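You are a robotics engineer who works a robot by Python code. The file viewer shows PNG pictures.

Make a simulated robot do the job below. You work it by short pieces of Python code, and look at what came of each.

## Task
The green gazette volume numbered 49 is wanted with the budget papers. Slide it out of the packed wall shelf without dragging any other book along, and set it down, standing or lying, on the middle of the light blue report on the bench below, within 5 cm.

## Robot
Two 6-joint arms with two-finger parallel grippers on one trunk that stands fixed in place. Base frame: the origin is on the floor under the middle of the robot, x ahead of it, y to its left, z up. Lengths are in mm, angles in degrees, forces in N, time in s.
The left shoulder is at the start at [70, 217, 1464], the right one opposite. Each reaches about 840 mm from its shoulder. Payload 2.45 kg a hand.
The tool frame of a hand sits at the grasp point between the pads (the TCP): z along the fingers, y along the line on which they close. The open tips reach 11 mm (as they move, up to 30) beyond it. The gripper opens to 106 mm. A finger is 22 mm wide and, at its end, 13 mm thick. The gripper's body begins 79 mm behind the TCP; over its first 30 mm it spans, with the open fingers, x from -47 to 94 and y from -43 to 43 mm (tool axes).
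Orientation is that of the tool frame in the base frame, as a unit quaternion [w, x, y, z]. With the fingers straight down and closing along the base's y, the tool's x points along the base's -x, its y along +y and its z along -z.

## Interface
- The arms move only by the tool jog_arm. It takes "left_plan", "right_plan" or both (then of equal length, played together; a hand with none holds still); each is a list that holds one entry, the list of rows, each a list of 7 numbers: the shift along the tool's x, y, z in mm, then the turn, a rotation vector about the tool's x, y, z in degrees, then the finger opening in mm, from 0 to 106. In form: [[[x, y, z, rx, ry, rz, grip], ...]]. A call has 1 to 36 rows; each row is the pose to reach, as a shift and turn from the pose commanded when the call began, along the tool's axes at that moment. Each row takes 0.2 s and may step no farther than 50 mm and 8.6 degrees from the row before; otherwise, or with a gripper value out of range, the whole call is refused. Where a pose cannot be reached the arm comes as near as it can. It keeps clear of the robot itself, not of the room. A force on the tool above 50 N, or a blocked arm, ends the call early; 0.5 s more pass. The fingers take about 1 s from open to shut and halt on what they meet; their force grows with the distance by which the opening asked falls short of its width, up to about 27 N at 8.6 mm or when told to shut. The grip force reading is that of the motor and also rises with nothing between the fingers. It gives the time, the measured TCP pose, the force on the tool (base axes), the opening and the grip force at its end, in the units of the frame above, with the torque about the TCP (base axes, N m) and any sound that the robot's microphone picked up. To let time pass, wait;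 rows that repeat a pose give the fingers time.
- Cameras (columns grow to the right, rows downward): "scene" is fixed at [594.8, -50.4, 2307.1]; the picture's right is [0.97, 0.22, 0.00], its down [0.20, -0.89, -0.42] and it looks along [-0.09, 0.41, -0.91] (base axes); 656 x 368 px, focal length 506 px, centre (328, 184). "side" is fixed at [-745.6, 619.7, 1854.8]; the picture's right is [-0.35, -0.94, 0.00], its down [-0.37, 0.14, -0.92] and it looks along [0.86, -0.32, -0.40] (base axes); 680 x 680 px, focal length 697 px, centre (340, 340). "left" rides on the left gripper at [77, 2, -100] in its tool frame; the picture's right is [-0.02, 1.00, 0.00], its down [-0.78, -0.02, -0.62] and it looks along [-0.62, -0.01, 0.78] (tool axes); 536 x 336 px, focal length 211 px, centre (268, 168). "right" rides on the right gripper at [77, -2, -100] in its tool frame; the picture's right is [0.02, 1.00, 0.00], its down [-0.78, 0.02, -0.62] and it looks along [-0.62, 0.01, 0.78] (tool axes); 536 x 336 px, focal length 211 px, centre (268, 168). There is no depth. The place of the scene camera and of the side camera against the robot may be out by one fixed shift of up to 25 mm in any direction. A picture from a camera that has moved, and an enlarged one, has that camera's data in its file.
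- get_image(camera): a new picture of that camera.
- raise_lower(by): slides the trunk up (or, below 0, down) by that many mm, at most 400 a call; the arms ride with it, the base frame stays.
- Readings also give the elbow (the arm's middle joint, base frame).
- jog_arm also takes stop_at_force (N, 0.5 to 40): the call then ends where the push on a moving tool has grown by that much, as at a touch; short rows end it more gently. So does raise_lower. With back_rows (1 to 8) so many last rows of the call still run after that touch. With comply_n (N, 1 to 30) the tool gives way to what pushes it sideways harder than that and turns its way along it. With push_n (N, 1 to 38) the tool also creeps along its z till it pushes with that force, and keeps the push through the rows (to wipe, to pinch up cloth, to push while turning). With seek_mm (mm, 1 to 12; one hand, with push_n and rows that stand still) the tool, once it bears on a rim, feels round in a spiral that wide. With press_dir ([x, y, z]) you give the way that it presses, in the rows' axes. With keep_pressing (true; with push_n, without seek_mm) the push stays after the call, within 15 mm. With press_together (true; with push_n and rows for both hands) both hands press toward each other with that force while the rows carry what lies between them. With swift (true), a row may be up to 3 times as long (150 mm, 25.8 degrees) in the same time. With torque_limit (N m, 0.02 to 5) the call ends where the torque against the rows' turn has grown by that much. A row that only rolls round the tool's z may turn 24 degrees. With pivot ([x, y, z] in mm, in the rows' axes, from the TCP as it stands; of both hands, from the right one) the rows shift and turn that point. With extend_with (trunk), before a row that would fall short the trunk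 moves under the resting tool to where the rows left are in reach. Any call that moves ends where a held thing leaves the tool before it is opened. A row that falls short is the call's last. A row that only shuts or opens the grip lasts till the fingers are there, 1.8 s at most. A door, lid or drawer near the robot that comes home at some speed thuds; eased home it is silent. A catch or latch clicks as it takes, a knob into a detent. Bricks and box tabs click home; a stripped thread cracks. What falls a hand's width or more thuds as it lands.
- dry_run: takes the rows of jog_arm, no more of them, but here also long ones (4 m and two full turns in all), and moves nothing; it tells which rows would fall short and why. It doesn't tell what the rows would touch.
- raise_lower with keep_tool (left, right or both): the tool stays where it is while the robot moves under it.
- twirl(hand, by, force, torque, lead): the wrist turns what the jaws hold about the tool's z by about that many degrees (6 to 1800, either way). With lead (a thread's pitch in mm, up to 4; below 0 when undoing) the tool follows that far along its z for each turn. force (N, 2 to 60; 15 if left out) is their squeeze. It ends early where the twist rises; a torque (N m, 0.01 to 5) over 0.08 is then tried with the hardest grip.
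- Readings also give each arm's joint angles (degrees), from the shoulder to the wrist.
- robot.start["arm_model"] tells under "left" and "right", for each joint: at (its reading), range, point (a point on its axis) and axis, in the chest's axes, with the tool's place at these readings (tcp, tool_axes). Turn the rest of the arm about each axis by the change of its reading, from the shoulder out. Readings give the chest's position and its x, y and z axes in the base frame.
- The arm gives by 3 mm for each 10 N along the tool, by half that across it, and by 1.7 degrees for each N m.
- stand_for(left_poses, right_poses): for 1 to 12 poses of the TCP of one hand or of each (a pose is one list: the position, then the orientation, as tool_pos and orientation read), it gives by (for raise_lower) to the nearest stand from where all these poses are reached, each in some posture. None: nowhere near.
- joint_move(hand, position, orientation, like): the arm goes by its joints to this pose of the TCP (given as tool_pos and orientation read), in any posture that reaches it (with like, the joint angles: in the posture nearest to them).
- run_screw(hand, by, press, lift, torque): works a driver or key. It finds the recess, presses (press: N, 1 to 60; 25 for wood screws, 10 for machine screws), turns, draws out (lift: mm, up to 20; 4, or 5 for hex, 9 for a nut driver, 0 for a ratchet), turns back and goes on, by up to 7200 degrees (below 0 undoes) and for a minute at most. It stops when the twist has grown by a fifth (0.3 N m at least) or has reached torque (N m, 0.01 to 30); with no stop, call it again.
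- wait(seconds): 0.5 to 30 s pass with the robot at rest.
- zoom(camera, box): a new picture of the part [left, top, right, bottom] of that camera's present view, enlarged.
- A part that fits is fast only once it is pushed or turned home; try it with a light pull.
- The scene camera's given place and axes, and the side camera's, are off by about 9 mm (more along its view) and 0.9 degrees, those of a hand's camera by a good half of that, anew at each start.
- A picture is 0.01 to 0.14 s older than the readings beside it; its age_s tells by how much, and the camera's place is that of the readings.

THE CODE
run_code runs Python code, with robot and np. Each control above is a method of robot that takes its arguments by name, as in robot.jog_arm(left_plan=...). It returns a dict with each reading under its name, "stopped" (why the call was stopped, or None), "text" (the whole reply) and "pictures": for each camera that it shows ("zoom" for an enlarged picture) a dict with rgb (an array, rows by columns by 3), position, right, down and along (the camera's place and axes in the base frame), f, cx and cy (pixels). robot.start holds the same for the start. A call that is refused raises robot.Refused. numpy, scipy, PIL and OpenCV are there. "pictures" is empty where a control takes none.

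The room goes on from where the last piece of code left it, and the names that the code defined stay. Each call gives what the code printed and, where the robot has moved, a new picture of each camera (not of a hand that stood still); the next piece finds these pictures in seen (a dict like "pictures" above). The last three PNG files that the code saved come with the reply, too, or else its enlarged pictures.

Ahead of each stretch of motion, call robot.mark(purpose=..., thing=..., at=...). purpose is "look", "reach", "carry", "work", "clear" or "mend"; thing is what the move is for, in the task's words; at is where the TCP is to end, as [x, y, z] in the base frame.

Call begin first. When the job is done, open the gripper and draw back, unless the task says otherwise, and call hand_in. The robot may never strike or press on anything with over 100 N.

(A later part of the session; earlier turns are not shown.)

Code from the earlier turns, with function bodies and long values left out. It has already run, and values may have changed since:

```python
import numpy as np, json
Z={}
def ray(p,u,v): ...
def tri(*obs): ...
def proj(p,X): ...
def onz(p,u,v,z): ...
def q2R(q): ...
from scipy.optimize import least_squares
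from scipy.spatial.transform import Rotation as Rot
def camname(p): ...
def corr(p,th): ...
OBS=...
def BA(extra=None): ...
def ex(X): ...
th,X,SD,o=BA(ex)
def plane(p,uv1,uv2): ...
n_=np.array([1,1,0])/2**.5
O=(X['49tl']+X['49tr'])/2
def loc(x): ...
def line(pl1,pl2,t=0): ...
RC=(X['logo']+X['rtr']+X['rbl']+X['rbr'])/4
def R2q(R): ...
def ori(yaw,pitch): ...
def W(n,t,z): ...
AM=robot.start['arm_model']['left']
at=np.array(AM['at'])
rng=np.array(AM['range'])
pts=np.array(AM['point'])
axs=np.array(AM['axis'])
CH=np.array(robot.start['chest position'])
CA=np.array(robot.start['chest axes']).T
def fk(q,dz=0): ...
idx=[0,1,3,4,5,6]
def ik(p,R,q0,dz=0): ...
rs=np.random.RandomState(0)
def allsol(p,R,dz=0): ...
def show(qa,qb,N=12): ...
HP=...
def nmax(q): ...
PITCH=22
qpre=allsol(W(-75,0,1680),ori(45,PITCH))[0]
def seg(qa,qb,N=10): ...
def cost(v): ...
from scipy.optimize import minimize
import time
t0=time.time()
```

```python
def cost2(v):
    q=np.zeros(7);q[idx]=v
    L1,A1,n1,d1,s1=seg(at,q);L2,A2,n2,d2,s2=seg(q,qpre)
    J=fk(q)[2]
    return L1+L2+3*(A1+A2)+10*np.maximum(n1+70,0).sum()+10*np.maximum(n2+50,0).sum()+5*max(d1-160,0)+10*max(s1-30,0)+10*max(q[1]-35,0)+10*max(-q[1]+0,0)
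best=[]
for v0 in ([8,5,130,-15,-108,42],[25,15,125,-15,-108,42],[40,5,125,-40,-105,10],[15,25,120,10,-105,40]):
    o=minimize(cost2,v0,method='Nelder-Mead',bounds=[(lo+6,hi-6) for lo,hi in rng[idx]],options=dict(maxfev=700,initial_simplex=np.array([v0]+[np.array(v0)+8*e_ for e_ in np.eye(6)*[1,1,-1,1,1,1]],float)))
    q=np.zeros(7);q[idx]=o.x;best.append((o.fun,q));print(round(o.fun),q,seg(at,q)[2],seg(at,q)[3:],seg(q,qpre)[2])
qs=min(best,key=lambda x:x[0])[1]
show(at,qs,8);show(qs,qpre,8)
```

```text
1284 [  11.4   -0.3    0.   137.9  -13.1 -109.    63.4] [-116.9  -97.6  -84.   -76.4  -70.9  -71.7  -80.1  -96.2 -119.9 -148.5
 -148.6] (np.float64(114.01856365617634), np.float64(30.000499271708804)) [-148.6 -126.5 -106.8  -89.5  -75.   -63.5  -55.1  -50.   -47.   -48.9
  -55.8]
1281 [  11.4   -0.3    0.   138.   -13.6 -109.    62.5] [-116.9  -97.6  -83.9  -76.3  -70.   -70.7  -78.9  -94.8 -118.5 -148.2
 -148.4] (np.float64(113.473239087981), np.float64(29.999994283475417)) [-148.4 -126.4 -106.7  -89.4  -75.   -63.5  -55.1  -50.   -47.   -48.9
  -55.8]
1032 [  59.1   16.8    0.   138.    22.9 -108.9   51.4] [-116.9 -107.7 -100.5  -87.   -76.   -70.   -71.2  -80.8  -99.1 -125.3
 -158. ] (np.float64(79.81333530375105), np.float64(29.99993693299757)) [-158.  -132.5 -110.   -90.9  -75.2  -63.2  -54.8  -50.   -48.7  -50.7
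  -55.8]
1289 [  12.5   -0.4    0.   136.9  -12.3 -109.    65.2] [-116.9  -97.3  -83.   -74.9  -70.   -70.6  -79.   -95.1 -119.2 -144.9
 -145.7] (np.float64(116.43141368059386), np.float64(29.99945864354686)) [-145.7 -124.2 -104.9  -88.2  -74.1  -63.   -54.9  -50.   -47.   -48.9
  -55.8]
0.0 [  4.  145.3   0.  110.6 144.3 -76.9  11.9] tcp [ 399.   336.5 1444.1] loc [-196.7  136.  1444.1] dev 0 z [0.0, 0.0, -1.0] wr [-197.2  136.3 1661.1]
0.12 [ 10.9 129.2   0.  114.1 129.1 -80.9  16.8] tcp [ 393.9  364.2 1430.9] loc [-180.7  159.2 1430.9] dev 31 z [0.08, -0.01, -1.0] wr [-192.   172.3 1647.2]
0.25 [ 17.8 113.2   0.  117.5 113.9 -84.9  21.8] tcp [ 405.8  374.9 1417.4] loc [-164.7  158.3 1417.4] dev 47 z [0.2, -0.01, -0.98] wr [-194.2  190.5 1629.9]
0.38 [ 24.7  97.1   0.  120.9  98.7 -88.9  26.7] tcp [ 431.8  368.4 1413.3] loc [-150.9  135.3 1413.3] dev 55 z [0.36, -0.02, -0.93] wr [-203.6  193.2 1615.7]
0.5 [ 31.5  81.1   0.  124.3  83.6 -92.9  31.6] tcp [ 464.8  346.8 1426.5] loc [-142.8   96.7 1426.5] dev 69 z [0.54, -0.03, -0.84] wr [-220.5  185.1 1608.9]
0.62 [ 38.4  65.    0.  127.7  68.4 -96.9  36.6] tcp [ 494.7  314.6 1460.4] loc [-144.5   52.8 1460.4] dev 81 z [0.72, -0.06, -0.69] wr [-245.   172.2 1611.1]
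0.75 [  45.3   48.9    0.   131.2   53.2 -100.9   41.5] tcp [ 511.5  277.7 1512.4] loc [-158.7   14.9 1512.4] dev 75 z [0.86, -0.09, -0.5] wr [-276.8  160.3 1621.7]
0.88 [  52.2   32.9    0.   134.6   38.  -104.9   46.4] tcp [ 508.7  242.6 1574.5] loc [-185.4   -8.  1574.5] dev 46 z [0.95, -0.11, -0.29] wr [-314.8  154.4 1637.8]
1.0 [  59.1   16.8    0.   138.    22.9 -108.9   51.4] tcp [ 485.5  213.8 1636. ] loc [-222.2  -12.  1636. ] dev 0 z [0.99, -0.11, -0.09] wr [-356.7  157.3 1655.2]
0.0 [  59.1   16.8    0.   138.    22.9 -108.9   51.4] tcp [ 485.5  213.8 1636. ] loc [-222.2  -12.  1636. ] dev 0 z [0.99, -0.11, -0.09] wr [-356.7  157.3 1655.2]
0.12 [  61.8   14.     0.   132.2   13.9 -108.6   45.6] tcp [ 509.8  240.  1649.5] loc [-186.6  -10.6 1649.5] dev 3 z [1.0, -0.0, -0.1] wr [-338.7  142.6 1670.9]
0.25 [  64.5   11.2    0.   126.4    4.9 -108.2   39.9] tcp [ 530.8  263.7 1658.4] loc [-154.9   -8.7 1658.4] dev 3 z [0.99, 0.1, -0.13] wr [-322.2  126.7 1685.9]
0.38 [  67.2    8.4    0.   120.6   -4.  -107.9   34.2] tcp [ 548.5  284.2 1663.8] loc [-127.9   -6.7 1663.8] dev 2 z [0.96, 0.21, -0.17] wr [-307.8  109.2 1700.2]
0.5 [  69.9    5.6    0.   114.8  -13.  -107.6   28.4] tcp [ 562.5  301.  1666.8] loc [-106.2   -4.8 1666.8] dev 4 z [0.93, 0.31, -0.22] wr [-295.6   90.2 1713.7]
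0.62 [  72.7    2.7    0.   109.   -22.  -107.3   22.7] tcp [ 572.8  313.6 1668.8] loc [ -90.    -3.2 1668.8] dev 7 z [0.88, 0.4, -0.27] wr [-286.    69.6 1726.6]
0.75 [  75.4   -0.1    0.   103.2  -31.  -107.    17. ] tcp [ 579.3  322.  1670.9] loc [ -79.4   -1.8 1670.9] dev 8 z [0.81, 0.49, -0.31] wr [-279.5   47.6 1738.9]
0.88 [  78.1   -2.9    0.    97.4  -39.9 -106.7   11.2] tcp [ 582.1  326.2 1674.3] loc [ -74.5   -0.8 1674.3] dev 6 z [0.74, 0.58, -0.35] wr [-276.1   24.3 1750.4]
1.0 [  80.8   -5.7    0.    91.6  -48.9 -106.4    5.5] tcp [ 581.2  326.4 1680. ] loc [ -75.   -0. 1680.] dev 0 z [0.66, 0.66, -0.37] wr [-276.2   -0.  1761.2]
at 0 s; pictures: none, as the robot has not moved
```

```python
qs=np.array([59,16,0,136,22,-108,50.])
print(seg(at,qs))
ps,Rs,_=fk(qs);print(ps,loc(ps))
assert seg(at,qs)[2].max()<-55
robot.mark(purpose='reach',thing='green gazette volume 49',at=ps.round().tolist())
r=robot.joint_move(hand='left',position=ps.tolist(),orientation=R2q(Rs),like=qs.tolist())
print(r['text'])
```

```text
(np.float64(389.0978517112171), np.float64(95.93372252986907), array([-116.9, -106.4,  -98.1,  -83.1,  -71. ,  -64.2,  -64.5,  -73.3,
        -90.9, -116.7, -149.5]), np.float64(83.4121548522739), np.float64(29.056600036660484))
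[ 496.7  215.2 1634.3] [-213.3  -18.9 1634.3]
Traceback (most recent call last):
  File "code13", line 6, in <module>
    r=robot.joint_move(hand='left',position=ps.tolist(),orientation=R2q(Rs),like=qs.tolist())
Refused: it found no way there; nothing moved
at 0 s; pictures: scene, side
```

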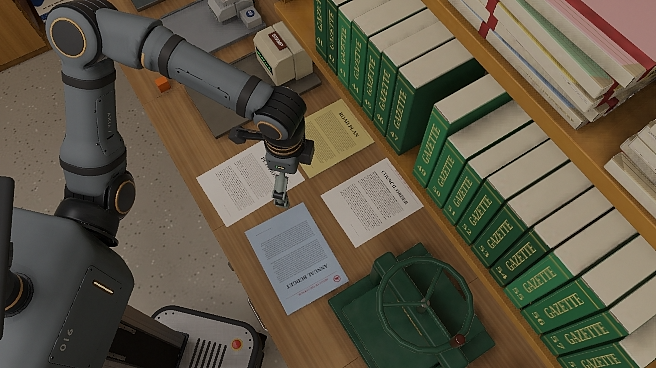

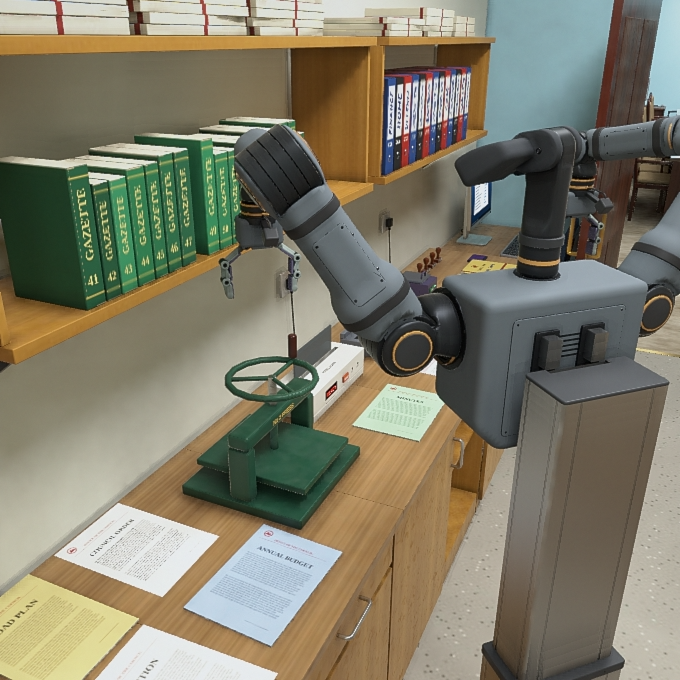

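```python
cmd_p=np.array(robot.start['left_tool_pos']);cmd_R=q2R(robot.start['left_orientation'])
def rows(poses,p0=None,R0=None):
    p0=cmd_p if p0 is None else p0;R0=cmd_R if R0 is None else R0
    return [[*map(float,R0.T@(np.array(p)-p0)),*map(float,np.degrees(Rot.from_matrix(R0.T@R).as_rotvec())),float(g)] for p,R,g in poses]
path=[(*fk(at+(qs-at)*s)[:2],106) for s in np.linspace(0,1,17)[1:]]+[(*fk(qs+(qpre-qs)*s)[:2],106) for s in np.linspace(0,1,9)[1:]]
print(robot.dry_run(left_plan=[rows(path)])['text'])
for s in np.linspace(0,1,9)[1:]:
    p,R,_=fk(at+(qs-at)*s);print(s,robot.stand_for(left_poses=[[*p.tolist(),*R2q(R)]])['text'])
for s in np.linspace(0,1,5)[1:]:
    p,R,_=fk(qs+(qpre-qs)*s);print(s,robot.stand_for(left_poses=[[*p.tolist(),*R2q(R)]])['text'])
```

```text
every row is in reach
0.125 by: 0.0
0.25 by: 0.0
0.375 by: 0.0
0.5 by: 0.0
0.625 by: 0.0
0.75 by: 0.0
0.875 by: 0.0
1.0 by: 0.0
0.25 by: 0.0
0.5 by: 0.0
0.75 by: 0.0
1.0 by: 0.0
at 0 s; pictures: scene, side
```

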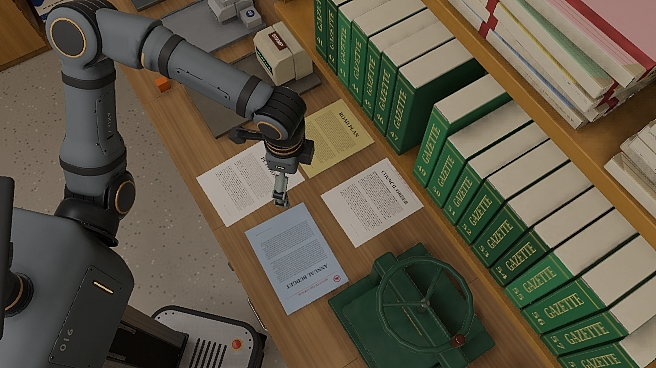

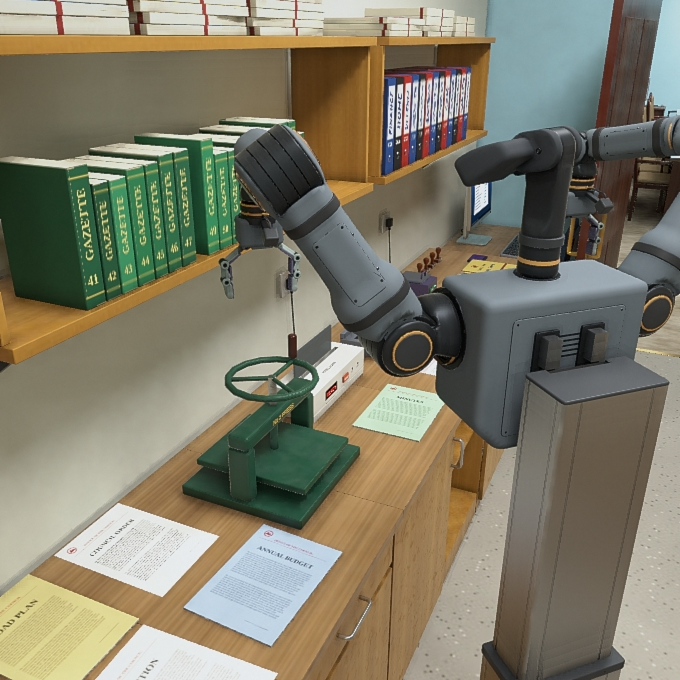

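```python
from scipy.interpolate import CubicSpline
qpre=ik(W(-70,0,1680),ori(45,PITCH),qpre)[0]
ctrl=np.array([at,at+(qs-at)*.45,at+(qs-at)*.8,qs+(qpre-qs)*.15,qs+(qpre-qs)*.6,qpre])
from scipy.interpolate import BSpline
sp=BSpline(np.r_[[0]*4,1/3,2/3,[1]*4],ctrl,3)
def sample(fun,N,ease=True,M=300,wq=None):
    ss=np.linspace(0,1,M);F=[fun(s) for s in ss]
    dl=[max(np.linalg.norm(F[i+1][0]-F[i][0])/50,np.degrees(Rot.from_matrix(F[i][1].T@F[i+1][1]).magnitude())/8.6,0 if wq is None else wq(ss[i],ss[i+1])) for i in range(M-1)]
    cl=np.r_[0,np.cumsum(dl)]
    w=np.ones(N)
    if ease: w[:2]=[.4,.75];w[-3:]=[.8,.55,.25]
    u=np.cumsum(w)/w.sum()*cl[-1]
    return np.interp(u,cl,ss),cl[-1]
ss,tot=sample(lambda s:fk(sp(s)),26,wq=lambda s0,s1:np.abs(sp(s1)-sp(s0)).max()/12)
print(tot)
path=[(*fk(sp(s))[:2],106-48*np.clip((i-10)/12,0,1)) for i,s in enumerate(ss)]
path[-1]=(W(-70,0,1680),ori(45,PITCH),58)
def steps(path):
    pp=[(cmd_p,cmd_R)]+[x[:2] for x in path]
    return np.array([[np.linalg.norm(pp[i+1][0]-pp[i][0]),np.degrees(Rot.from_matrix(pp[i][1].T@pp[i+1][1]).magnitude())] for i in range(len(path))])
for s,st in zip(ss,steps(path)): print(sp(s),loc(fk(sp(s))[0]),round(nmax(sp(s))),st)
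print(robot.dry_run(left_plan=[rows(path)])['text'])
```

```text
18.301605605904086
[  5.5 141.6   0.  111.4 140.8 -77.8  13. ] [-192.6  143.3 1441.8] -114 [8.4 1.1]
[  8.5 134.6   0.  112.7 134.2 -79.5  15. ] [-185.   153.7 1436.4] -108 [14.   2.1]
[ 12.4 125.4   0.  114.5 125.5 -81.7  17.7] [-174.8  160.8 1428.2] -102 [14.9  3.5]
[ 16.4 116.1   0.  116.3 116.7 -83.9  20.5] [-164.7  160.  1420.5] -94 [12.7  4.3]
[ 20.3 106.9   0.  118.1 108.  -86.1  23.2] [-155.1  151.6 1415.3] -83 [13.8  5. ]
[ 24.3  97.6   0.  119.9  99.2 -88.4  25.9] [-146.4  136.6 1414.2] -74 [17.4  5.7]
[ 28.2  88.4   0.  121.7  90.4 -90.6  28.6] [-139.5  116.3 1418.7] -67 [21.9  6.4]
[ 31.9  79.7   0.  123.3  82.1 -92.7  31. ] [-135.1   94.  1428.9] -62 [24.9  6.6]
[ 35.4  71.7   0.  124.8  74.4 -94.6  33.3] [-133.3   72.  1443.7] -61 [26.6  6.6]
[ 38.6  64.1   0.  126.1  67.  -96.4  35.3] [-133.7   51.6 1462.4] -62 [27.7  6.6]
[ 41.8  56.9   0.  127.3  60.  -98.1  37.2] [-135.9   33.4 1484. ] -65 [28.3  6.6]
[ 44.8  49.9   0.  128.2  53.  -99.7  38.9] [-139.5   18.  1507.8] -70 [28.6  6.6]
[  47.9   43.2    0.   129.    46.  -101.2   40.3] [-143.9    5.6 1533.2] -76 [28.6  6.6]
[  51.    36.5    0.   129.4   38.7 -102.7   41.3] [-148.2   -3.6 1559.6] -82 [28.3  6.6]
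[  54.2   29.7    0.   129.3   30.9 -104.1   41.9] [-151.1   -9.8 1586.7] -87 [27.9  6.6]
[  57.8   22.9    0.   128.1   21.9 -105.4   41.3] [-149.5  -12.7 1613.5] -88 [27.   6.5]
[  61.2   17.1    0.   125.6   12.7 -106.3   39.3] [-141.1  -13.  1634.7] -83 [22.8  5.3]
[  64.5   12.4    0.   121.8    3.4 -106.7   35.9] [-126.9  -11.9 1649.2] -74 [20.3  4.9]
[  67.6    8.5    0.   117.1   -5.8 -106.9   31.4] [-109.9  -10.1 1658.1] -63 [19.2  5.6]
[  70.5    5.3    0.   111.8  -14.9 -106.8   26.4] [ -94.    -8.1 1663.3] -53 [16.9  6.5]
[  73.1    2.6    0.   106.8  -23.  -106.7   21.6] [ -82.3   -6.1 1666.6] -47 [12.3  6.6]
[  75.4    0.3    0.   102.1  -30.5 -106.5   17. ] [ -74.6   -4.3 1669.4] -44 [8.4 6.6]
[  77.6   -1.8    0.    97.7  -37.5 -106.3   12.6] [ -70.4   -2.5 1672.7] -44 [5.6 6.6]
[  79.3   -3.5    0.    94.2  -42.8 -106.2    9.3] [ -69.3   -1.2 1676. ] -47 [3.7 5.3]
[  80.4   -4.5    0.    91.9  -46.4 -106.1    7. ] [ -69.6   -0.4 1678.6] -49 [2.8 3.6]
[  80.9   -5.     0.    90.8  -48.1 -106.     6. ] [ -70.    0. 1680.] -51 [1.5 1.7]
every row is in reach
at 0 s; pictures: scene, side
```

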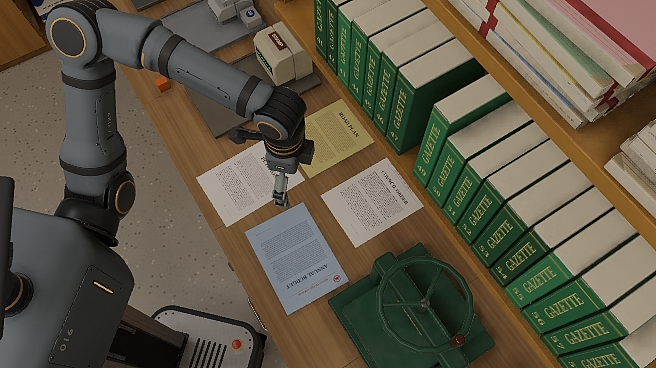

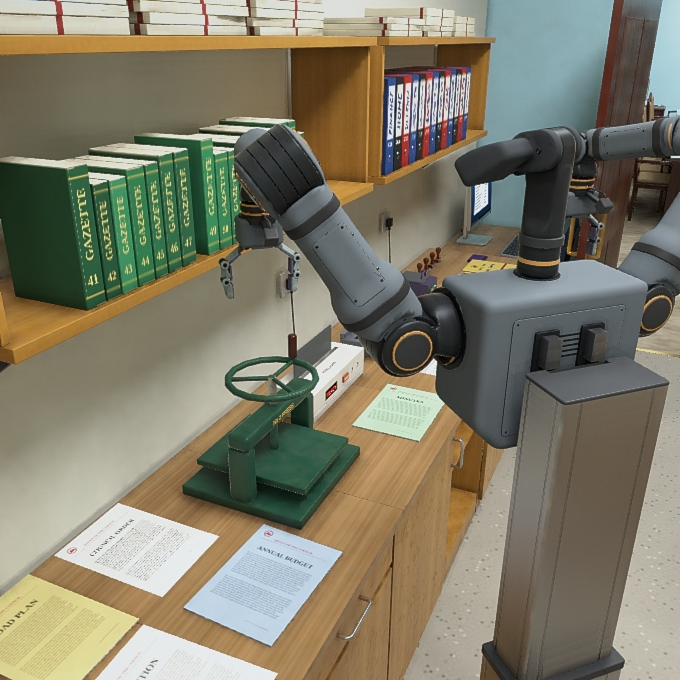

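```python
def go(path,**kw):
    global cmd_p,cmd_R,r
    r=robot.jog_arm(left_plan=[rows(path)],**kw)
    if r['stopped'] is None: cmd_p,cmd_R=np.array(path[-1][0]),path[-1][1]
    else: cmd_p,cmd_R=np.array(r['left_tool_pos']),q2R(r['left_orientation'])
    print('\n'.join(x for x in r['text'].split('\n') if not x.startswith('right_')))
    Rm=q2R(r['left_orientation']);print('loc',loc(np.array(r['left_tool_pos'])),'yaw/pitch/roll',np.degrees([np.arctan2(Rm[1,2],Rm[0,2]),-np.arcsin(Rm[2,2]),np.arcsin(Rm[2,1])]))
    return r
robot.mark(purpose='reach',thing='green gazette volume 49',at=path[-1][0].round().tolist())
r=go(path)
```

```text
clock: 6.4
left_tool_pos: [582.6, 329.7, 1680.5]
left_orientation: [0.518, -0.316, 0.765, 0.215]
left_wrist_force: [-0.1, 0.1, -0.2]
left_torque: [0.0, 0.0, -0.03]
left_opening: 58.2
left_gripper_force: 0.1
left_joint angles: [80.6, -5.4, 0.0, 92.5, -48.7, -106.5, 5.0]
left_elbow: [364.7, 189.4, 1444.8]
left joints allow a turn about the tool's z of: [170.0, -160.0]
trunk travel left (down, up): [-937.0, 3.0]
chest position: [4.4, -1.6, 1463.5]
chest axes: [[1.0, 0.0, -0.0028], [0.0, 1.0, 0.0007], [0.0028, -0.0007, 1.0]]
loc [ -71.7    1.3 1680.5] yaw/pitch/roll [45.  21.8  0.1]
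at 6 s; pictures: scene, left, side
```

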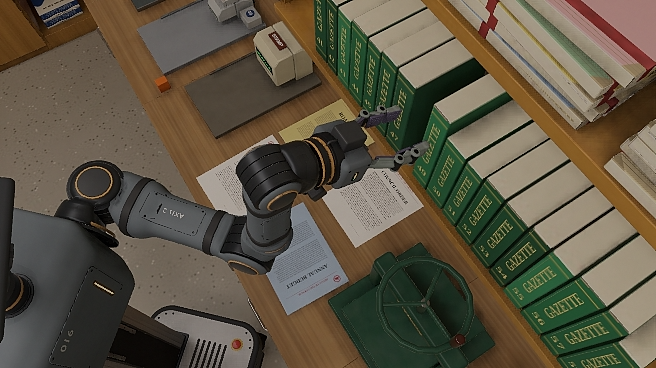

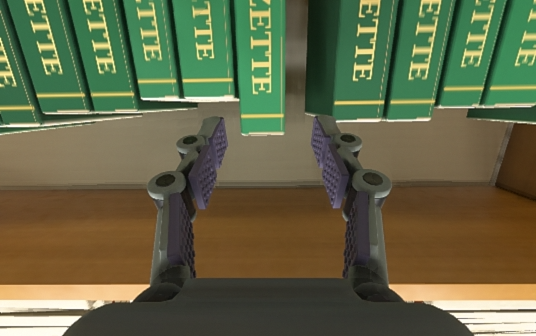

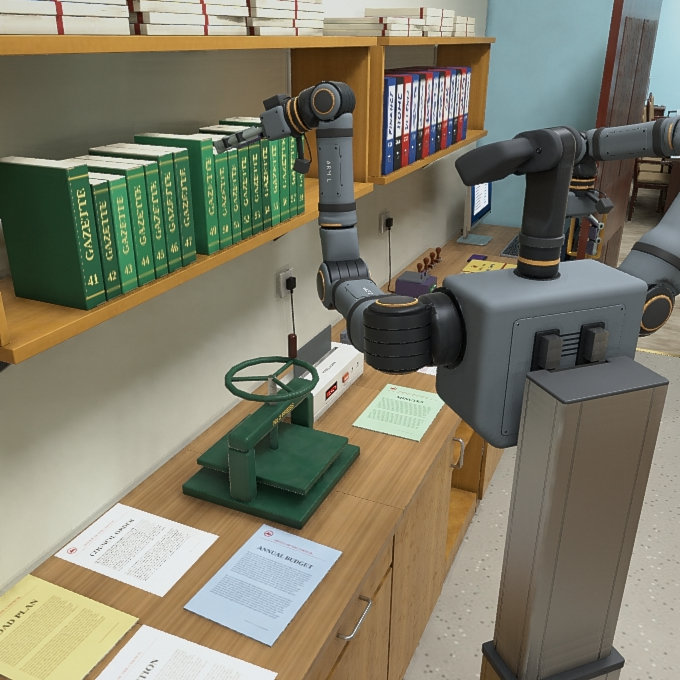

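```python
r1=r
Z['n']=robot.zoom(camera='left',box=[180,60,400,198])['pictures']['zoom']
Z['o']=robot.zoom(camera='side',box=[180,85,295,200])['pictures']['zoom']
Z['p']=robot.zoom(camera='scene',box=[350,90,480,175])['pictures']['zoom']
print({a_:b_ for a_,b_ in Z['n'].items() if a_!='rgb'})
for nm in ('49tl','49tr','50tl','50tr','47tr','47tl'): print(nm,proj(corr(Z['n'],th),X[nm]))
```

```text
{'position': array([ 495.9,  243.5, 1644.1]), 'right': array([-0.7,  0.7,  0. ]), 'down': array([-0.2, -0.2,  1. ]), 'along': array([0.7, 0.7, 0.3]), 'f': 513.3, 'cx': 214.4, 'cy': 263.0, 'age_s': 0.047}
49tl [269.7 195.4]
49tr [170.2 195.7]
50tl [153.8 107.2]
50tr [ 35.4 111.7]
47tr [383.1 165. ]
47tl [499.5 161.7]
at 6 s; pictures: 045_zoom.png, 046_zoom.png, 047_zoom.png
```

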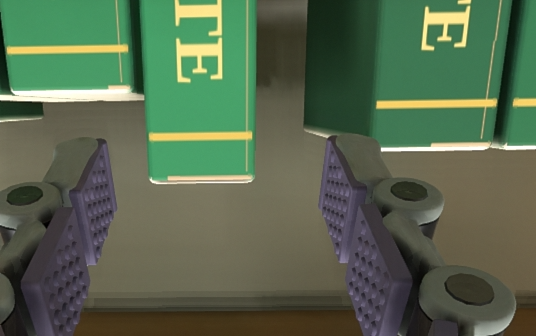

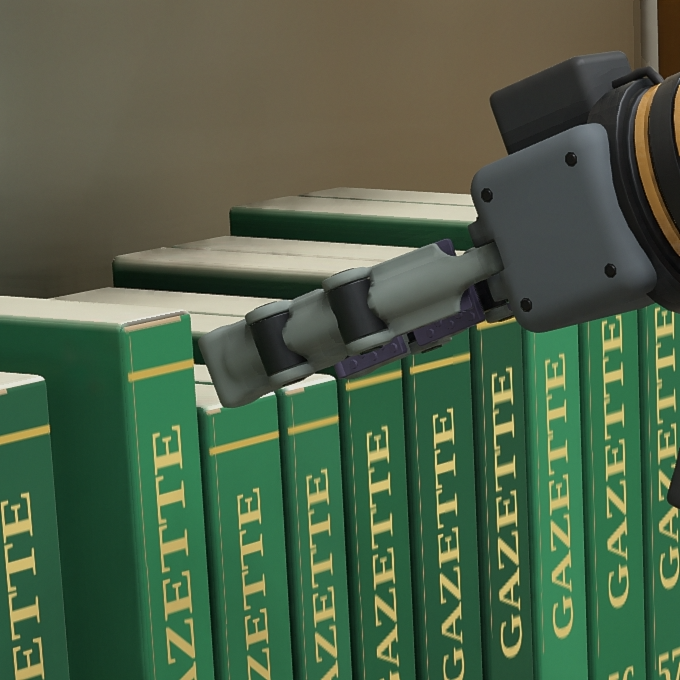

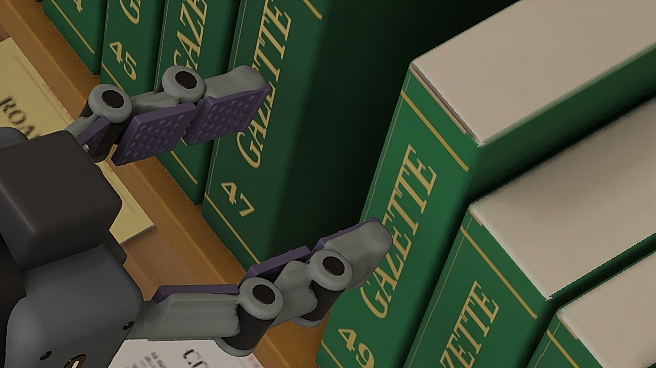

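```python
nZ,oZ,pZ=Z['n'],Z['o'],Z['p']
OBS['49tl']+=[(nZ,255,181),(pZ,411,63)];OBS['49tr']+=[(nZ,149,183),(pZ,479,146)]
OBS['50tl']+=[(nZ,132,91),(pZ,469,206)];OBS['50tr']+=[(nZ,10,94),(pZ,548,299)]
OBS['47tr']+=[(nZ,372,149)];OBS['47tl']+=[(nZ,492,147)]
OBS['fl_lo']=[(nZ,331,137),(pZ,250,128)];OBS['fl_up']=[(nZ,319,205),(pZ,268,88)]
OBS['fr_lo']=[(nZ,105,139)];OBS['fr_up']=[(nZ,117,209)]
P1=np.array(r1['left_tool_pos']);R1=q2R(r1['left_orientation'])
_tri=tri
def tri(*obs):
    if len(obs)==1:
        o_,d_=ray(*obs[0]);return o_+150*d_,[0]
    return _tri(*obs)
def ex2(X):
    out=ex(X);T={k_:R1.T@(X[k_]-P1) for k_ in('fl_lo','fl_up','fr_lo','fr_up')}
    zt=np.mean([v[2] for v in T.values()])
    for k_,v in T.items(): out+=[(v[0]-(10.5 if 'lo' in k_ else -10.5))/.7,(v[1]-(29.3 if 'fl' in k_ else -29.3))/.7,(v[2]-zt)/.5]
    return out+[(zt-26)/3]
th,X,SD,o=BA(ex2)
print(o.cost,th[:3],th[3:].reshape(4,6))
for n in X: print(n,X[n],loc(X[n]),SD[n], R1.T@(X[n]-P1) if n[0]=='f' else '')
for nm in ('49tl','49tr','50tl','50tr','47tr','47tl'): print(nm,proj(corr(Z['n'],th),X[nm]))
print([proj(corr(oZ,th),X[k_]) for k_ in ('fl_lo','fl_up')])
```

```text
41.69320624038487 [-22.7   1.5   7.7] [[ -1.8   3.3   8.    0.   -0.4  -0.1]
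 [ -2.1  -2.9 -14.1  -0.2   0.2  -0. ]
 [  1.1   8.2   3.7  -0.2  -0.2  -0.3]
 [  0.1   2.3   1.7  -0.5  -0.1   0.4]]
logo [541.3 324.3 799.4] [-104.7   26.8  799.4] [2.8 2.2 4.9] 
rtr [386.5 183.2 797.9] [-313.9   36.4  797.9] [2.3 2.2 4.7] 
rbl [342.7 544.9 798. ] [-89.1 323.1 798. ] [2.8 2.4 4.8] 
rbr [186.9 403.6 799.2] [-299.2  333.4  799.2] [2.5 2.3 4.9] 
council [540.  432.2 795.6] [-29.3 103.9 795.6] [2.8 2.3 5.3] 
council2 [390.6 583.8 788.1] [-27.7 316.8 788.1] [ 2.6  6.6 17.4] 
45gl [ 506.4  512.9 1466.9] [   4.   184.7 1466.9] [1.4 1.4 1.4] 
45gr [ 530.1  489.5 1466.5] [   4.3  151.4 1466.5] [1.5 1.2 1.4] 
44gr [ 503.   517.4 1466.2] [   4.7  190.3 1466.2] [1.3 1.4 1.4] 
49tl [ 624.6  390.5 1680.2] [   1.1   14.7 1680.2] [1.1 1.2 0.8] 
49tr [ 651.6  362.1 1680.2] [   0.   -24.5 1680.2] [1.3 1.1 0.8] 
49bl [ 625.6  390.9 1447.9] [   2.    14.2 1447.9] [1.5 1.3 1.8] 
49br [ 654.6  363.9 1447.2] [   3.4  -25.4 1447.2] [1.8 1.4 1.9] 
50tl [ 655.7  359.6 1647.2] [   1.1  -29.2 1647.2] [1.3 1.1 0.9] 
50tr [ 686.3  328.2 1647.7] [   0.6  -73.  1647.7] [1.5 1.  0.9] 
47tr [ 594.3  421.2 1669.2] [   1.3   57.8 1669.2] [1.  1.3 0.8] 
47br [ 595.5  422.4 1447.3] [   3.    57.8 1447.3] [1.4 1.3 1.7] 
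47tl [ 563.   451.6 1669.1] [   0.7  101.4 1669.1] [0.9 1.5 0.9] 
fl_lo [ 574.9  364.2 1661.5] [ -52.7   31.1 1661.5] [0.9 1.  0.7] [10.7 29.8 24.6]
fl_up [ 580.4  369.  1681. ] [ -45.4   30.7 1681. ] [0.9 1.  0.7] [-10.1  29.4  24.2]
fr_lo [ 616.7  321.9 1661.1] [ -53.   -28.3 1661.1] [1.1 0.9 0.7] [ 11.  -29.6  24.5]
fr_up [ 622.2  327.6 1681.3] [ -45.1  -28.2 1681.3] [1.1 0.9 0.7] [-10.6 -29.5  24.4]
49tl [254.3 180.8]
49tr [150.  182.8]
50tl [132.4  90.6]
50tr [10.8 94.1]
47tr [371.5 149.1]
47tl [491.6 146.8]
[array([236.3, 402.6]), array([213.8, 338.9])]
at 6 s; pictures: none, as the robot has not moved
```

```python
Rg=ori(45,PITCH)
wp=[(-62,-2,1679.5),(-45,-4.5,1678.5),(-22,-5.5,1677),(2,-5.5,1675.5),(25,-5.5,1674),(44,-5.5,1673),(57,-5.5,1672.3),(63,-5.5,1672)]
path=[(W(*w),Rg,58) for w in wp]
print(robot.dry_run(left_plan=[rows(path)])['text'])
robot.mark(purpose='reach',thing='green gazette volume 49',at=path[-1][0].round().tolist())
r=go(path)
Z['q']=robot.zoom(camera='side',box=[150,95,265,210])['pictures']['zoom']
Z['r']=robot.zoom(camera='scene',box=[400,70,530,155])['pictures']['zoom']
```

```text
every row is in reach
clock: 9.0
left_tool_pos: [681.5, 420.1, 1673.2]
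left_orientation: [0.518, -0.316, 0.765, 0.215]
left_wrist_force: [0.2, 0.2, -0.3]
left_torque: [0.0, 0.02, 0.02]
left_opening: 58.2
left_gripper_force: 0.1
left_joint angles: [87.0, 7.8, 0.0, 66.8, -34.0, -90.4, 15.8]
left_elbow: [366.6, 256.9, 1478.1]
left joints allow a turn about the tool's z of: [180.0, -150.0]
trunk travel left (down, up): [-937.0, 3.0]
chest position: [3.9, -0.7, 1463.0]
chest axes: [[1.0, 0.0, -0.0031], [0.0, 1.0, 0.0003], [0.0031, -0.0003, 1.0]]
loc [  62.2   -4.7 1673.2] yaw/pitch/roll [45.  21.8  0.1]
at 9 s; pictures: scene, left, side, 050_zoom.png, 051_zoom.png
```

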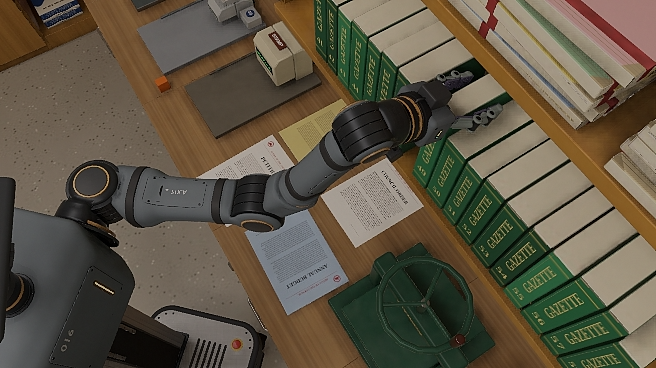

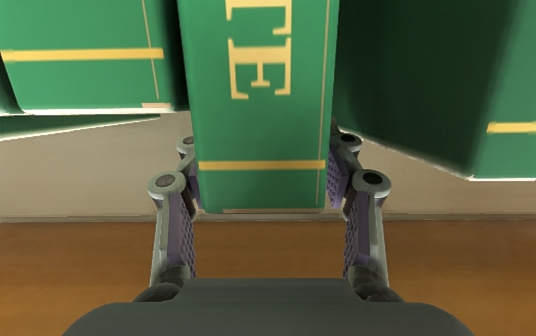

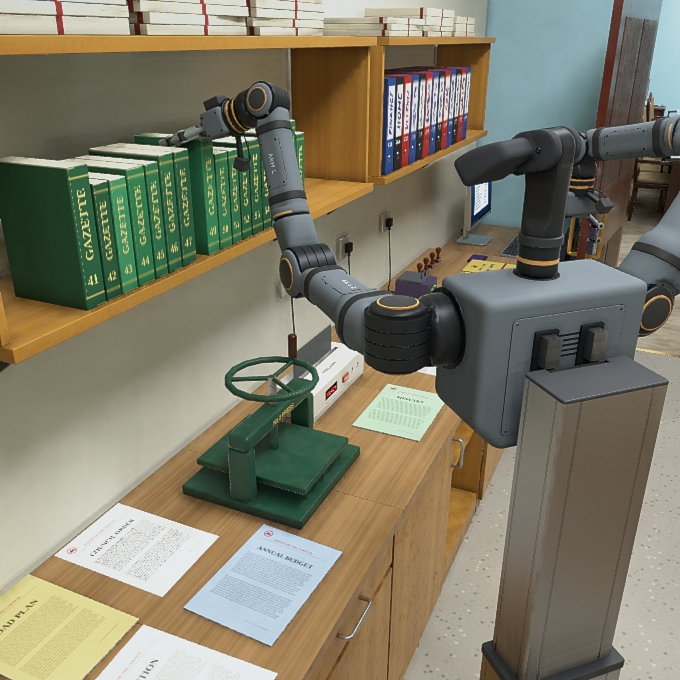

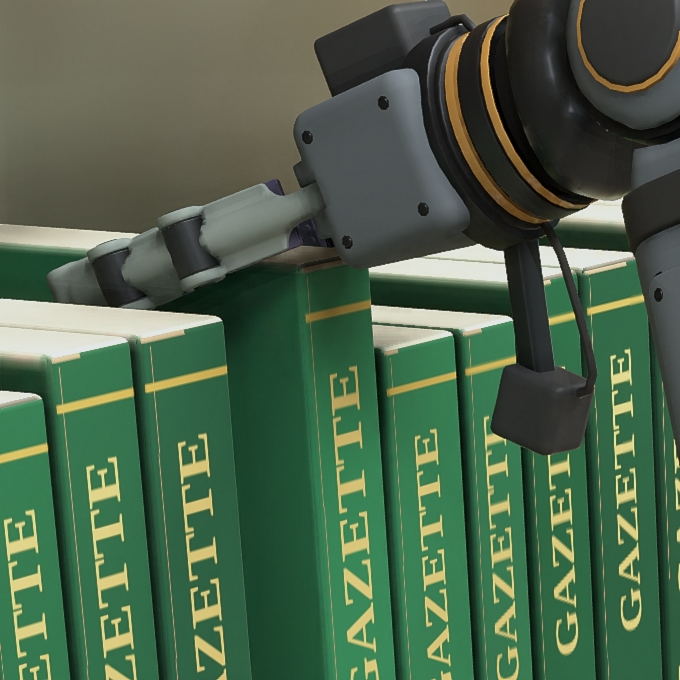

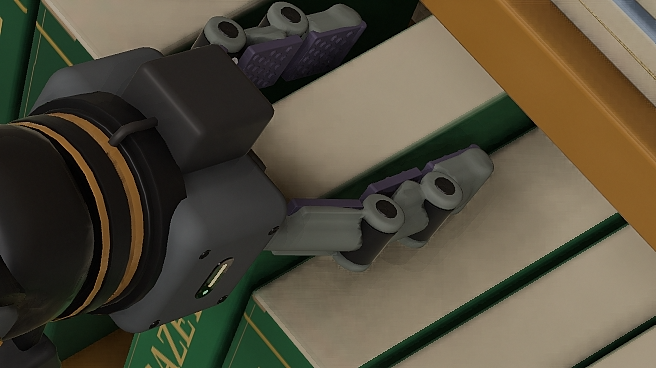

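```python
robot.mark(purpose='reach',thing='green gazette volume 49',at=cmd_p.round().tolist())
r=go([(cmd_p,cmd_R,0)])
Z['s']=robot.zoom(camera='scene',box=[400,70,530,155])['pictures']['zoom']
```

```text
clock: 10.7
left_tool_pos: [681.6, 418.1, 1673.7]
left_orientation: [0.519, -0.314, 0.766, 0.214]
left_wrist_force: [-0.2, -1.9, -0.6]
left_mean force: [-0.2, -0.66, -0.05]
left_torque: [0.11, -0.16, -0.09]
left_opening: 40.8
left_gripper_force: 26.9
left_joint angles: [87.1, 7.7, 0.0, 66.9, -34.1, -90.5, 15.7]
left_elbow: [366.4, 257.2, 1481.2]
left joints allow a turn about the tool's z of: [180.0, -150.0]
trunk travel left (down, up): [-937.0, 3.0]
chest position: [4.0, -1.1, 1463.0]
chest axes: [[1.0, 0.0, -0.0032], [0.0, 1.0, 0.0006], [0.0032, -0.0006, 1.0]]
loc [  60.9   -6.2 1673.7] yaw/pitch/roll [44.7 21.7  0.1]
at 11 s; pictures: scene, left, side, 054_zoom.png
```

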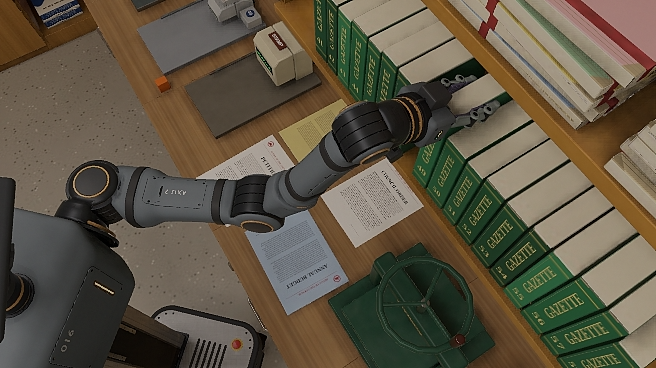

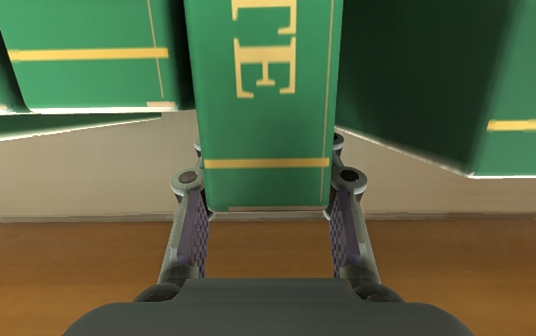

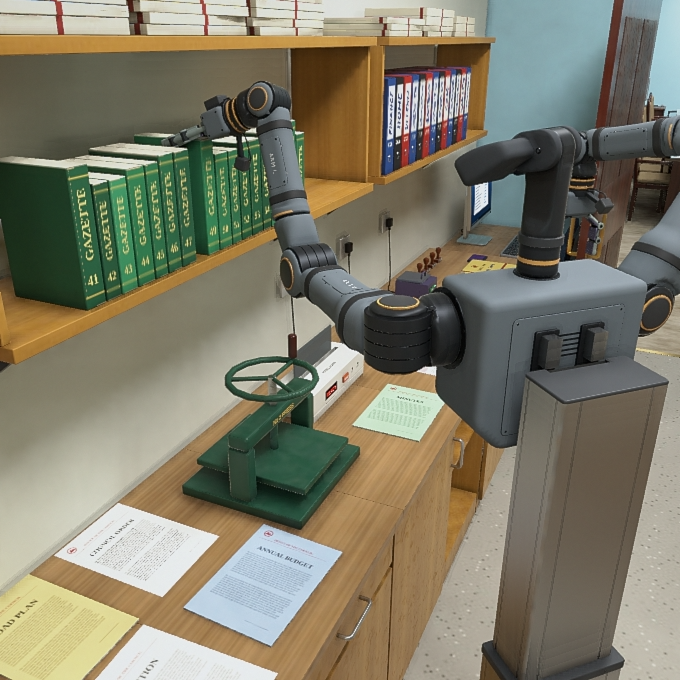

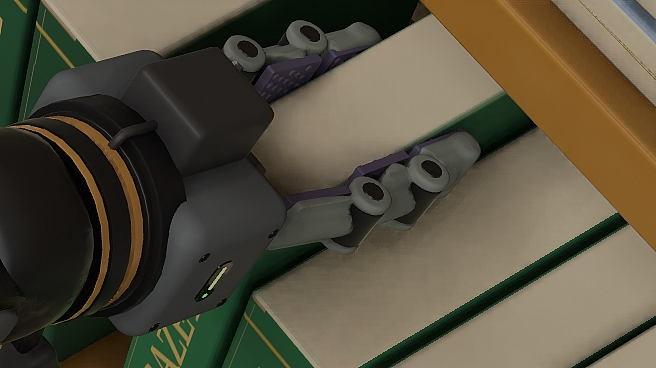

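```python
grip_pic=seen['left'];rg=r
wp=[(63,-4.5,1675),(61,-3,1678.5),(54,-2,1681),(41,-1.5,1682),(26,-1.5,1682),(14,-1.5,1682),(8,-1.5,1682)]
path=[(W(*w),Rg,0) for w in wp]
robot.mark(purpose='carry',thing='green gazette volume 49',at=path[-1][0].round().tolist())
r=go(path)
Z['t']=robot.zoom(camera='side',box=[150,100,310,275])['pictures']['zoom']
```

```text
clock: 13.4
left_tool_pos: [639.5, 382.2, 1684.2]
left_orientation: [0.515, -0.316, 0.767, 0.214]
left_wrist_force: [-0.4, 0.3, -9.0]
left_torque: [-0.2, 0.16, -0.03]
left_opening: 40.8
left_gripper_force: 27.6
left_joint angles: [84.9, 3.4, 0.0, 78.4, -38.4, -99.4, 11.3]
left_elbow: [368.1, 233.1, 1467.2]
left joints allow a turn about the tool's z of: [180.0, -160.0]
trunk travel left (down, up): [-937.0, 3.0]
chest position: [5.5, -0.0, 1463.0]
chest axes: [[1.0, 0.0, -0.0042], [0.0, 1.0, -0.0002], [0.0042, 0.0002, 1.0]]
loc [   5.7   -1.8 1684.2] yaw/pitch/roll [45.  22.2  0.2]
at 13 s; pictures: scene, left, side, 057_zoom.png
```

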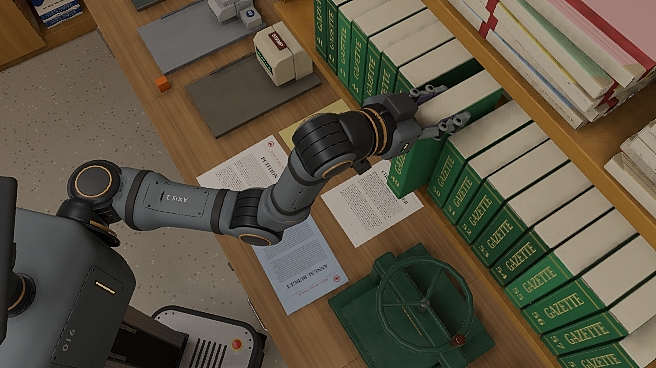

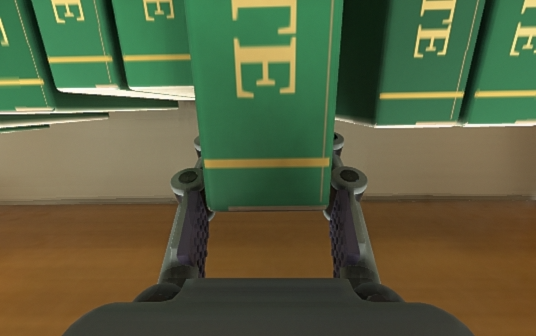

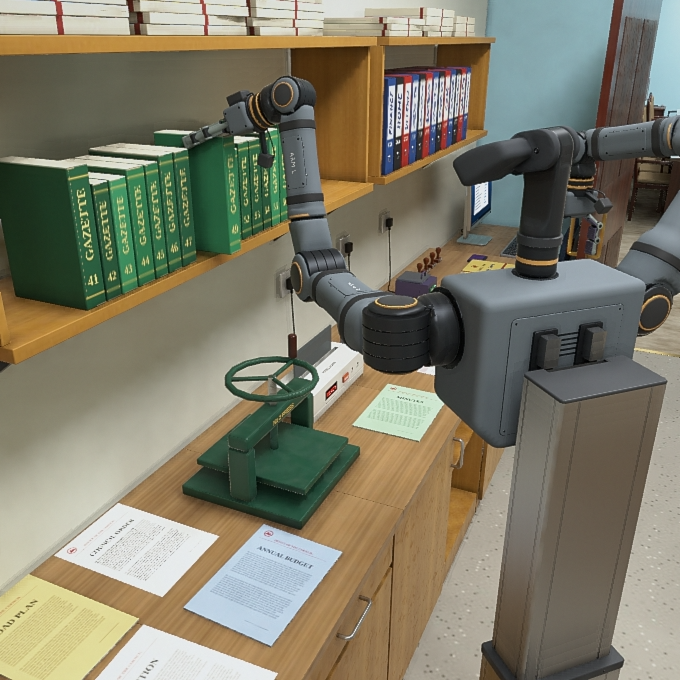

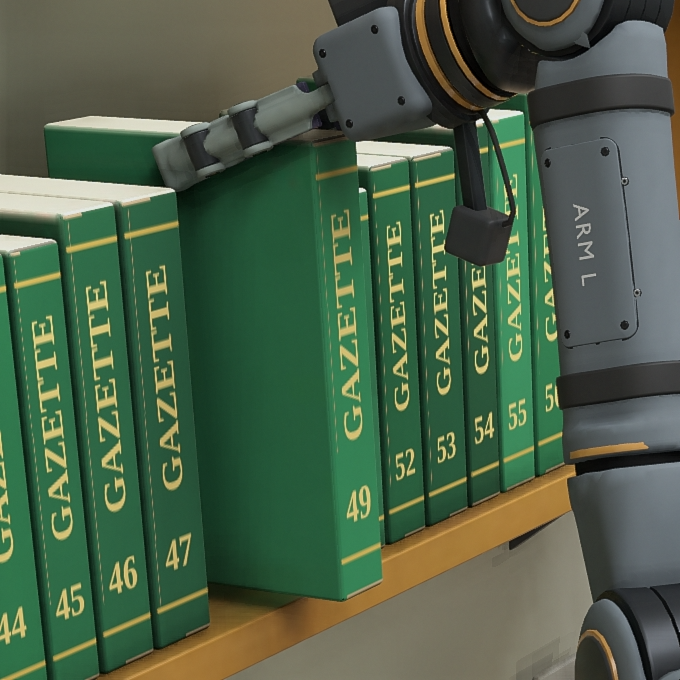

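```python
RC=(X['logo']+X['rtr']+X['rbl']+X['rbr'])/4;print(RC,loc(RC))
qnow=np.array(r['left_joint angles'])
def bookpts(p,yaw):
    y=np.radians(yaw);fw=np.array([np.cos(y),np.sin(y),0]);lf=np.array([-np.sin(y),np.cos(y),0])
    return np.array([p+a_*fw+b_*lf+[0,0,c_] for a_ in(-60,101) for b_ in(-21,21) for c_ in(7,-110,-226)])
def segd(x,a_,b_):
    u=b_-a_;s=np.clip((x-a_)@u/(u@u),0,1);return np.linalg.norm(x-a_-np.outer(s,u),axis=1).min()
def check(wps,q0=None,pr=True):
    q=qnow if q0 is None else q0;out=[]
    for n,t,z,yaw in wps:
        p=W(n,t,z);q,er=ik(p,ori(yaw,PITCH),q);J=fk(q)[2];B=bookpts(p,yaw)
        mg=np.minimum(q-rng[:,0],rng[:,1]-q)[idx].min()
        out.append(q)
        if pr: print(np.array([n,t,z,yaw]),q,'err',round(er),'marg',round(mg),'bookn',round(((B-O)@n_).max()),'arm',round(min(segd(B,J[3],J[5]),segd(B,J[1],J[3]))),'elb',J[3],'wr',J[5])
    return np.array(out)
rc=loc(RC)
for yawE in (42,20,0):
    y=np.radians(yawE);pe=loc(RC-20.5*np.array([np.cos(y),np.sin(y),0]))
    print('yaw',yawE)
    check([(-60,-1.5,1682,45),(-120,-1.5,1682,45),(-145,10,1660,45),(-150,50,1580,(45*3+yawE)/4),(-150,90,1480,(45+yawE)/2),(-150,130,1380,(45+3*yawE)/4),(-160,160,1280,yawE),(-190,175,1180,yawE),(pe[0],pe[1],1080,yawE),(pe[0],pe[1],1025,yawE)])
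```

```text
[364.3 364.  798.6] [-201.7  179.9  798.6]
yaw 42
[ -60.    -1.5 1682.    45. ] [  81.7   -3.8    0.    88.7  -46.6 -105.1    7.1] err 0 marg 10 bookn 41 arm 153 elb [ 367.8  196.  1450.3] wr [ 450.6  193.6 1763.2]
[-120.    -1.5 1682.    45. ] [  80.1  -12.9    0.    96.8  -57.3 -108.6    1.4] err 0 marg 6 bookn -19 arm 149 elb [ 360.5  149.2 1443.1] wr [ 408.1  151.2 1763.2]
[-145   10 1660   45] [  75.   -17.8    0.   105.1  -63.3 -108.3   -3. ] err 0 marg 5 bookn -44 arm 150 elb [ 351.   124.6 1419.5] wr [ 382.3  141.7 1741.2]
[-150.    50.  1580.    44.2] [  58.5  -19.4    0.   123.8  -63.3 -104.9   -8.4] err 0 marg 4 bookn -49 arm 153 elb [ 324.4  116.7 1342.6] wr [ 348.7  168.3 1661.2]
[-150.    90.  1480.    43.5] [  35.8  -14.6    0.   140.2  -53.9 -100.7   -4.8] err 0 marg 4 bookn -48 arm 157 elb [ 262.2  140.6 1247.8] wr [ 318.6  198.5 1561.2]
[-150.   130.  1380.    42.8] [ 13.3   4.4   0.  144.  -39.5 -99.8  17.6] err 23 marg 0 bookn -48 arm 145 elb [ 166.7  238.8 1182. ] wr [ 318.5  220.1 1467.3]
[-160  160 1280   42] [-16.7  19.2   0.  144.  -36.6 -82.8  47.5] err 27 marg 0 bookn -58 arm 140 elb [  17.4  313.8 1186.2] wr [ 287.7  233.7 1345.3]
[-190  175 1180   42] [-39.3  17.7   0.  142.4 -44.8 -64.4  64.5] err 0 marg 2 bookn -88 arm 161 elb [ -87.   306.1 1225.7] wr [ 226.6  234.2 1261.3]
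[-222.2  181.  1080.    42. ] [-44.2  -0.1   0.  127.2 -65.2 -43.1  76.2] err 0 marg 17 bookn -120 arm 161 elb [-116.8  215.3 1230. ] wr [ 199.5  215.7 1161.3]
[-222.2  181.  1025.    42. ] [-41.   -0.1   0.  115.7 -73.9 -40.2  87.9] err 0 marg 23 bookn -120 arm 161 elb [-103.5  215.4 1220. ] wr [ 199.6  215.7 1106.3]
yaw 20
[ -60.    -1.5 1682.    45. ] [  81.7   -3.8    0.    88.7  -46.6 -105.1    7.1] err 0 marg 10 bookn 41 arm 153 elb [ 367.8  196.  1450.3] wr [ 450.6  193.6 1763.2]
[-120.    -1.5 1682.    45. ] [  80.1  -12.9    0.    96.8  -57.3 -108.6    1.4] err 0 marg 6 bookn -19 arm 149 elb [ 360.5  149.2 1443.1] wr [ 408.1  151.2 1763.2]
[-145   10 1660   45] [  75.   -17.8    0.   105.1  -63.3 -108.3   -3. ] err 0 marg 5 bookn -44 arm 150 elb [ 351.   124.6 1419.5] wr [ 382.3  141.7 1741.2]
[-150.    50.  1580.    38.8] [  58.8  -14.8    0.   126.4  -54.6 -109.6  -10.1] err 0 marg 5 bookn -47 arm 148 elb [ 331.2  139.9 1340.4] wr [ 335.9  182.7 1661.2]
[-150.    90.  1480.    32.5] [  35.3    9.5    0.   144.   -24.7 -115.     7.4] err 4 marg 0 bookn -47 arm 143 elb [ 263.4  265.1 1241.5] wr [ 298.8  224.9 1560.8]
[-150.   130.  1380.    26.2] [  5.2  90.4   0.  144.   32.9 -87.5  83.3] err 48 marg 0 bookn -48 arm 137 elb [  98.9  513.4 1468.6] wr [ 311.6  270.1 1486.2]
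[-160  160 1280   20] [-38.6  89.9   0.  144.  -18.2 -83.2 107.6] err 57 marg 0 bookn -60 arm 124 elb [  92.4  513.5 1445. ] wr [ 259.6  270.1 1312.4]
[-190  175 1180   20] [-60.5  89.9   0.  142.1 -36.2 -81.6 120.1] err 19 marg 2 bookn -90 arm 154 elb [  83.9  513.5 1438. ] wr [ 193.4  277.4 1245.4]
[-220.3  188.6 1080.    20. ] [-56.5  37.2   0.  128.6 -60.4 -40.7  98.8] err 0 marg 10 bookn -120 arm 161 elb [-111.7  395.7 1308.2] wr [ 156.   288.2 1161.3]
[-220.3  188.6 1025.    20. ] [-50.3  24.    0.  117.  -72.3 -29.2 101.9] err 0 marg 16 bookn -120 arm 161 elb [-120.5  337.  1267.4] wr [ 156.   288.2 1106.3]
yaw 0
[ -60.    -1.5 1682.    45. ] [  81.7   -3.8    0.    88.7  -46.6 -105.1    7.1] err 0 marg 10 bookn 41 arm 153 elb [ 367.8  196.  1450.3] wr [ 450.6  193.6 1763.2]
[-120.    -1.5 1682.    45. ] [  80.1  -12.9    0.    96.8  -57.3 -108.6    1.4] err 0 marg 6 bookn -19 arm 149 elb [ 360.5  149.2 1443.1] wr [ 408.1  151.2 1763.2]
[-145   10 1660   45] [  75.   -17.8    0.   105.1  -63.3 -108.3   -3. ] err 0 marg 5 bookn -44 arm 150 elb [ 351.   124.6 1419.5] wr [ 382.3  141.7 1741.2]
[-150.    50.  1580.    33.8] [  59.2   -9.1    0.   128.5  -45.1 -114.6   -9.6] err 0 marg 0 bookn -47 arm 143 elb [ 337.3  168.8 1339. ] wr [ 325.5  196.9 1661.2]
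[-150.    90.  1480.    22.5] [  33.1   56.6    0.   144.    29.8 -108.3   49. ] err 11 marg 0 bookn -49 arm 142 elb [ 184.   464.2 1342.9] wr [ 289.4  261.1 1571.8]
[-150.   130.  1380.    11.2] [  6.8  90.1   0.  144.   36.3 -81.4  75. ] err 70 marg 0 bookn -54 arm 142 elb [  99.   513.5 1467.8] wr [ 310.9  270.1 1492.9]
[-160  160 1280    0] [-44.1  89.9   0.  144.  -29.5 -75.9 106.4] err 95 marg 0 bookn -74 arm 136 elb [  90.6  513.5 1443. ] wr [ 244.1  270.1 1294.8]
[-190  175 1180    0] [-66.   88.4   0.  134.  -56.1 -69.4 125.4] err 57 marg 0 bookn -104 arm 140 elb [  73.9  513.3 1433.5] wr [ 181.9  310.6 1205.4]
[-216.2  194.4 1080.     0. ] [-66.   67.2   0.  122.1 -76.9 -43.1 132.2] err 11 marg 0 bookn -130 arm 152 elb [ -23.9  490.1 1389.9] wr [ 145.5  355.4 1149.2]
[-216.2  194.4 1025.     0. ] [-56.5  47.4   0.  112.5 -95.3 -24.8 137.7] err 0 marg 9 bookn -130 arm 161 elb [ -82.2  434.8 1328.1] wr [ 142.6  364.  1106.3]
at 13 s; pictures: none, as the robot has not moved
```

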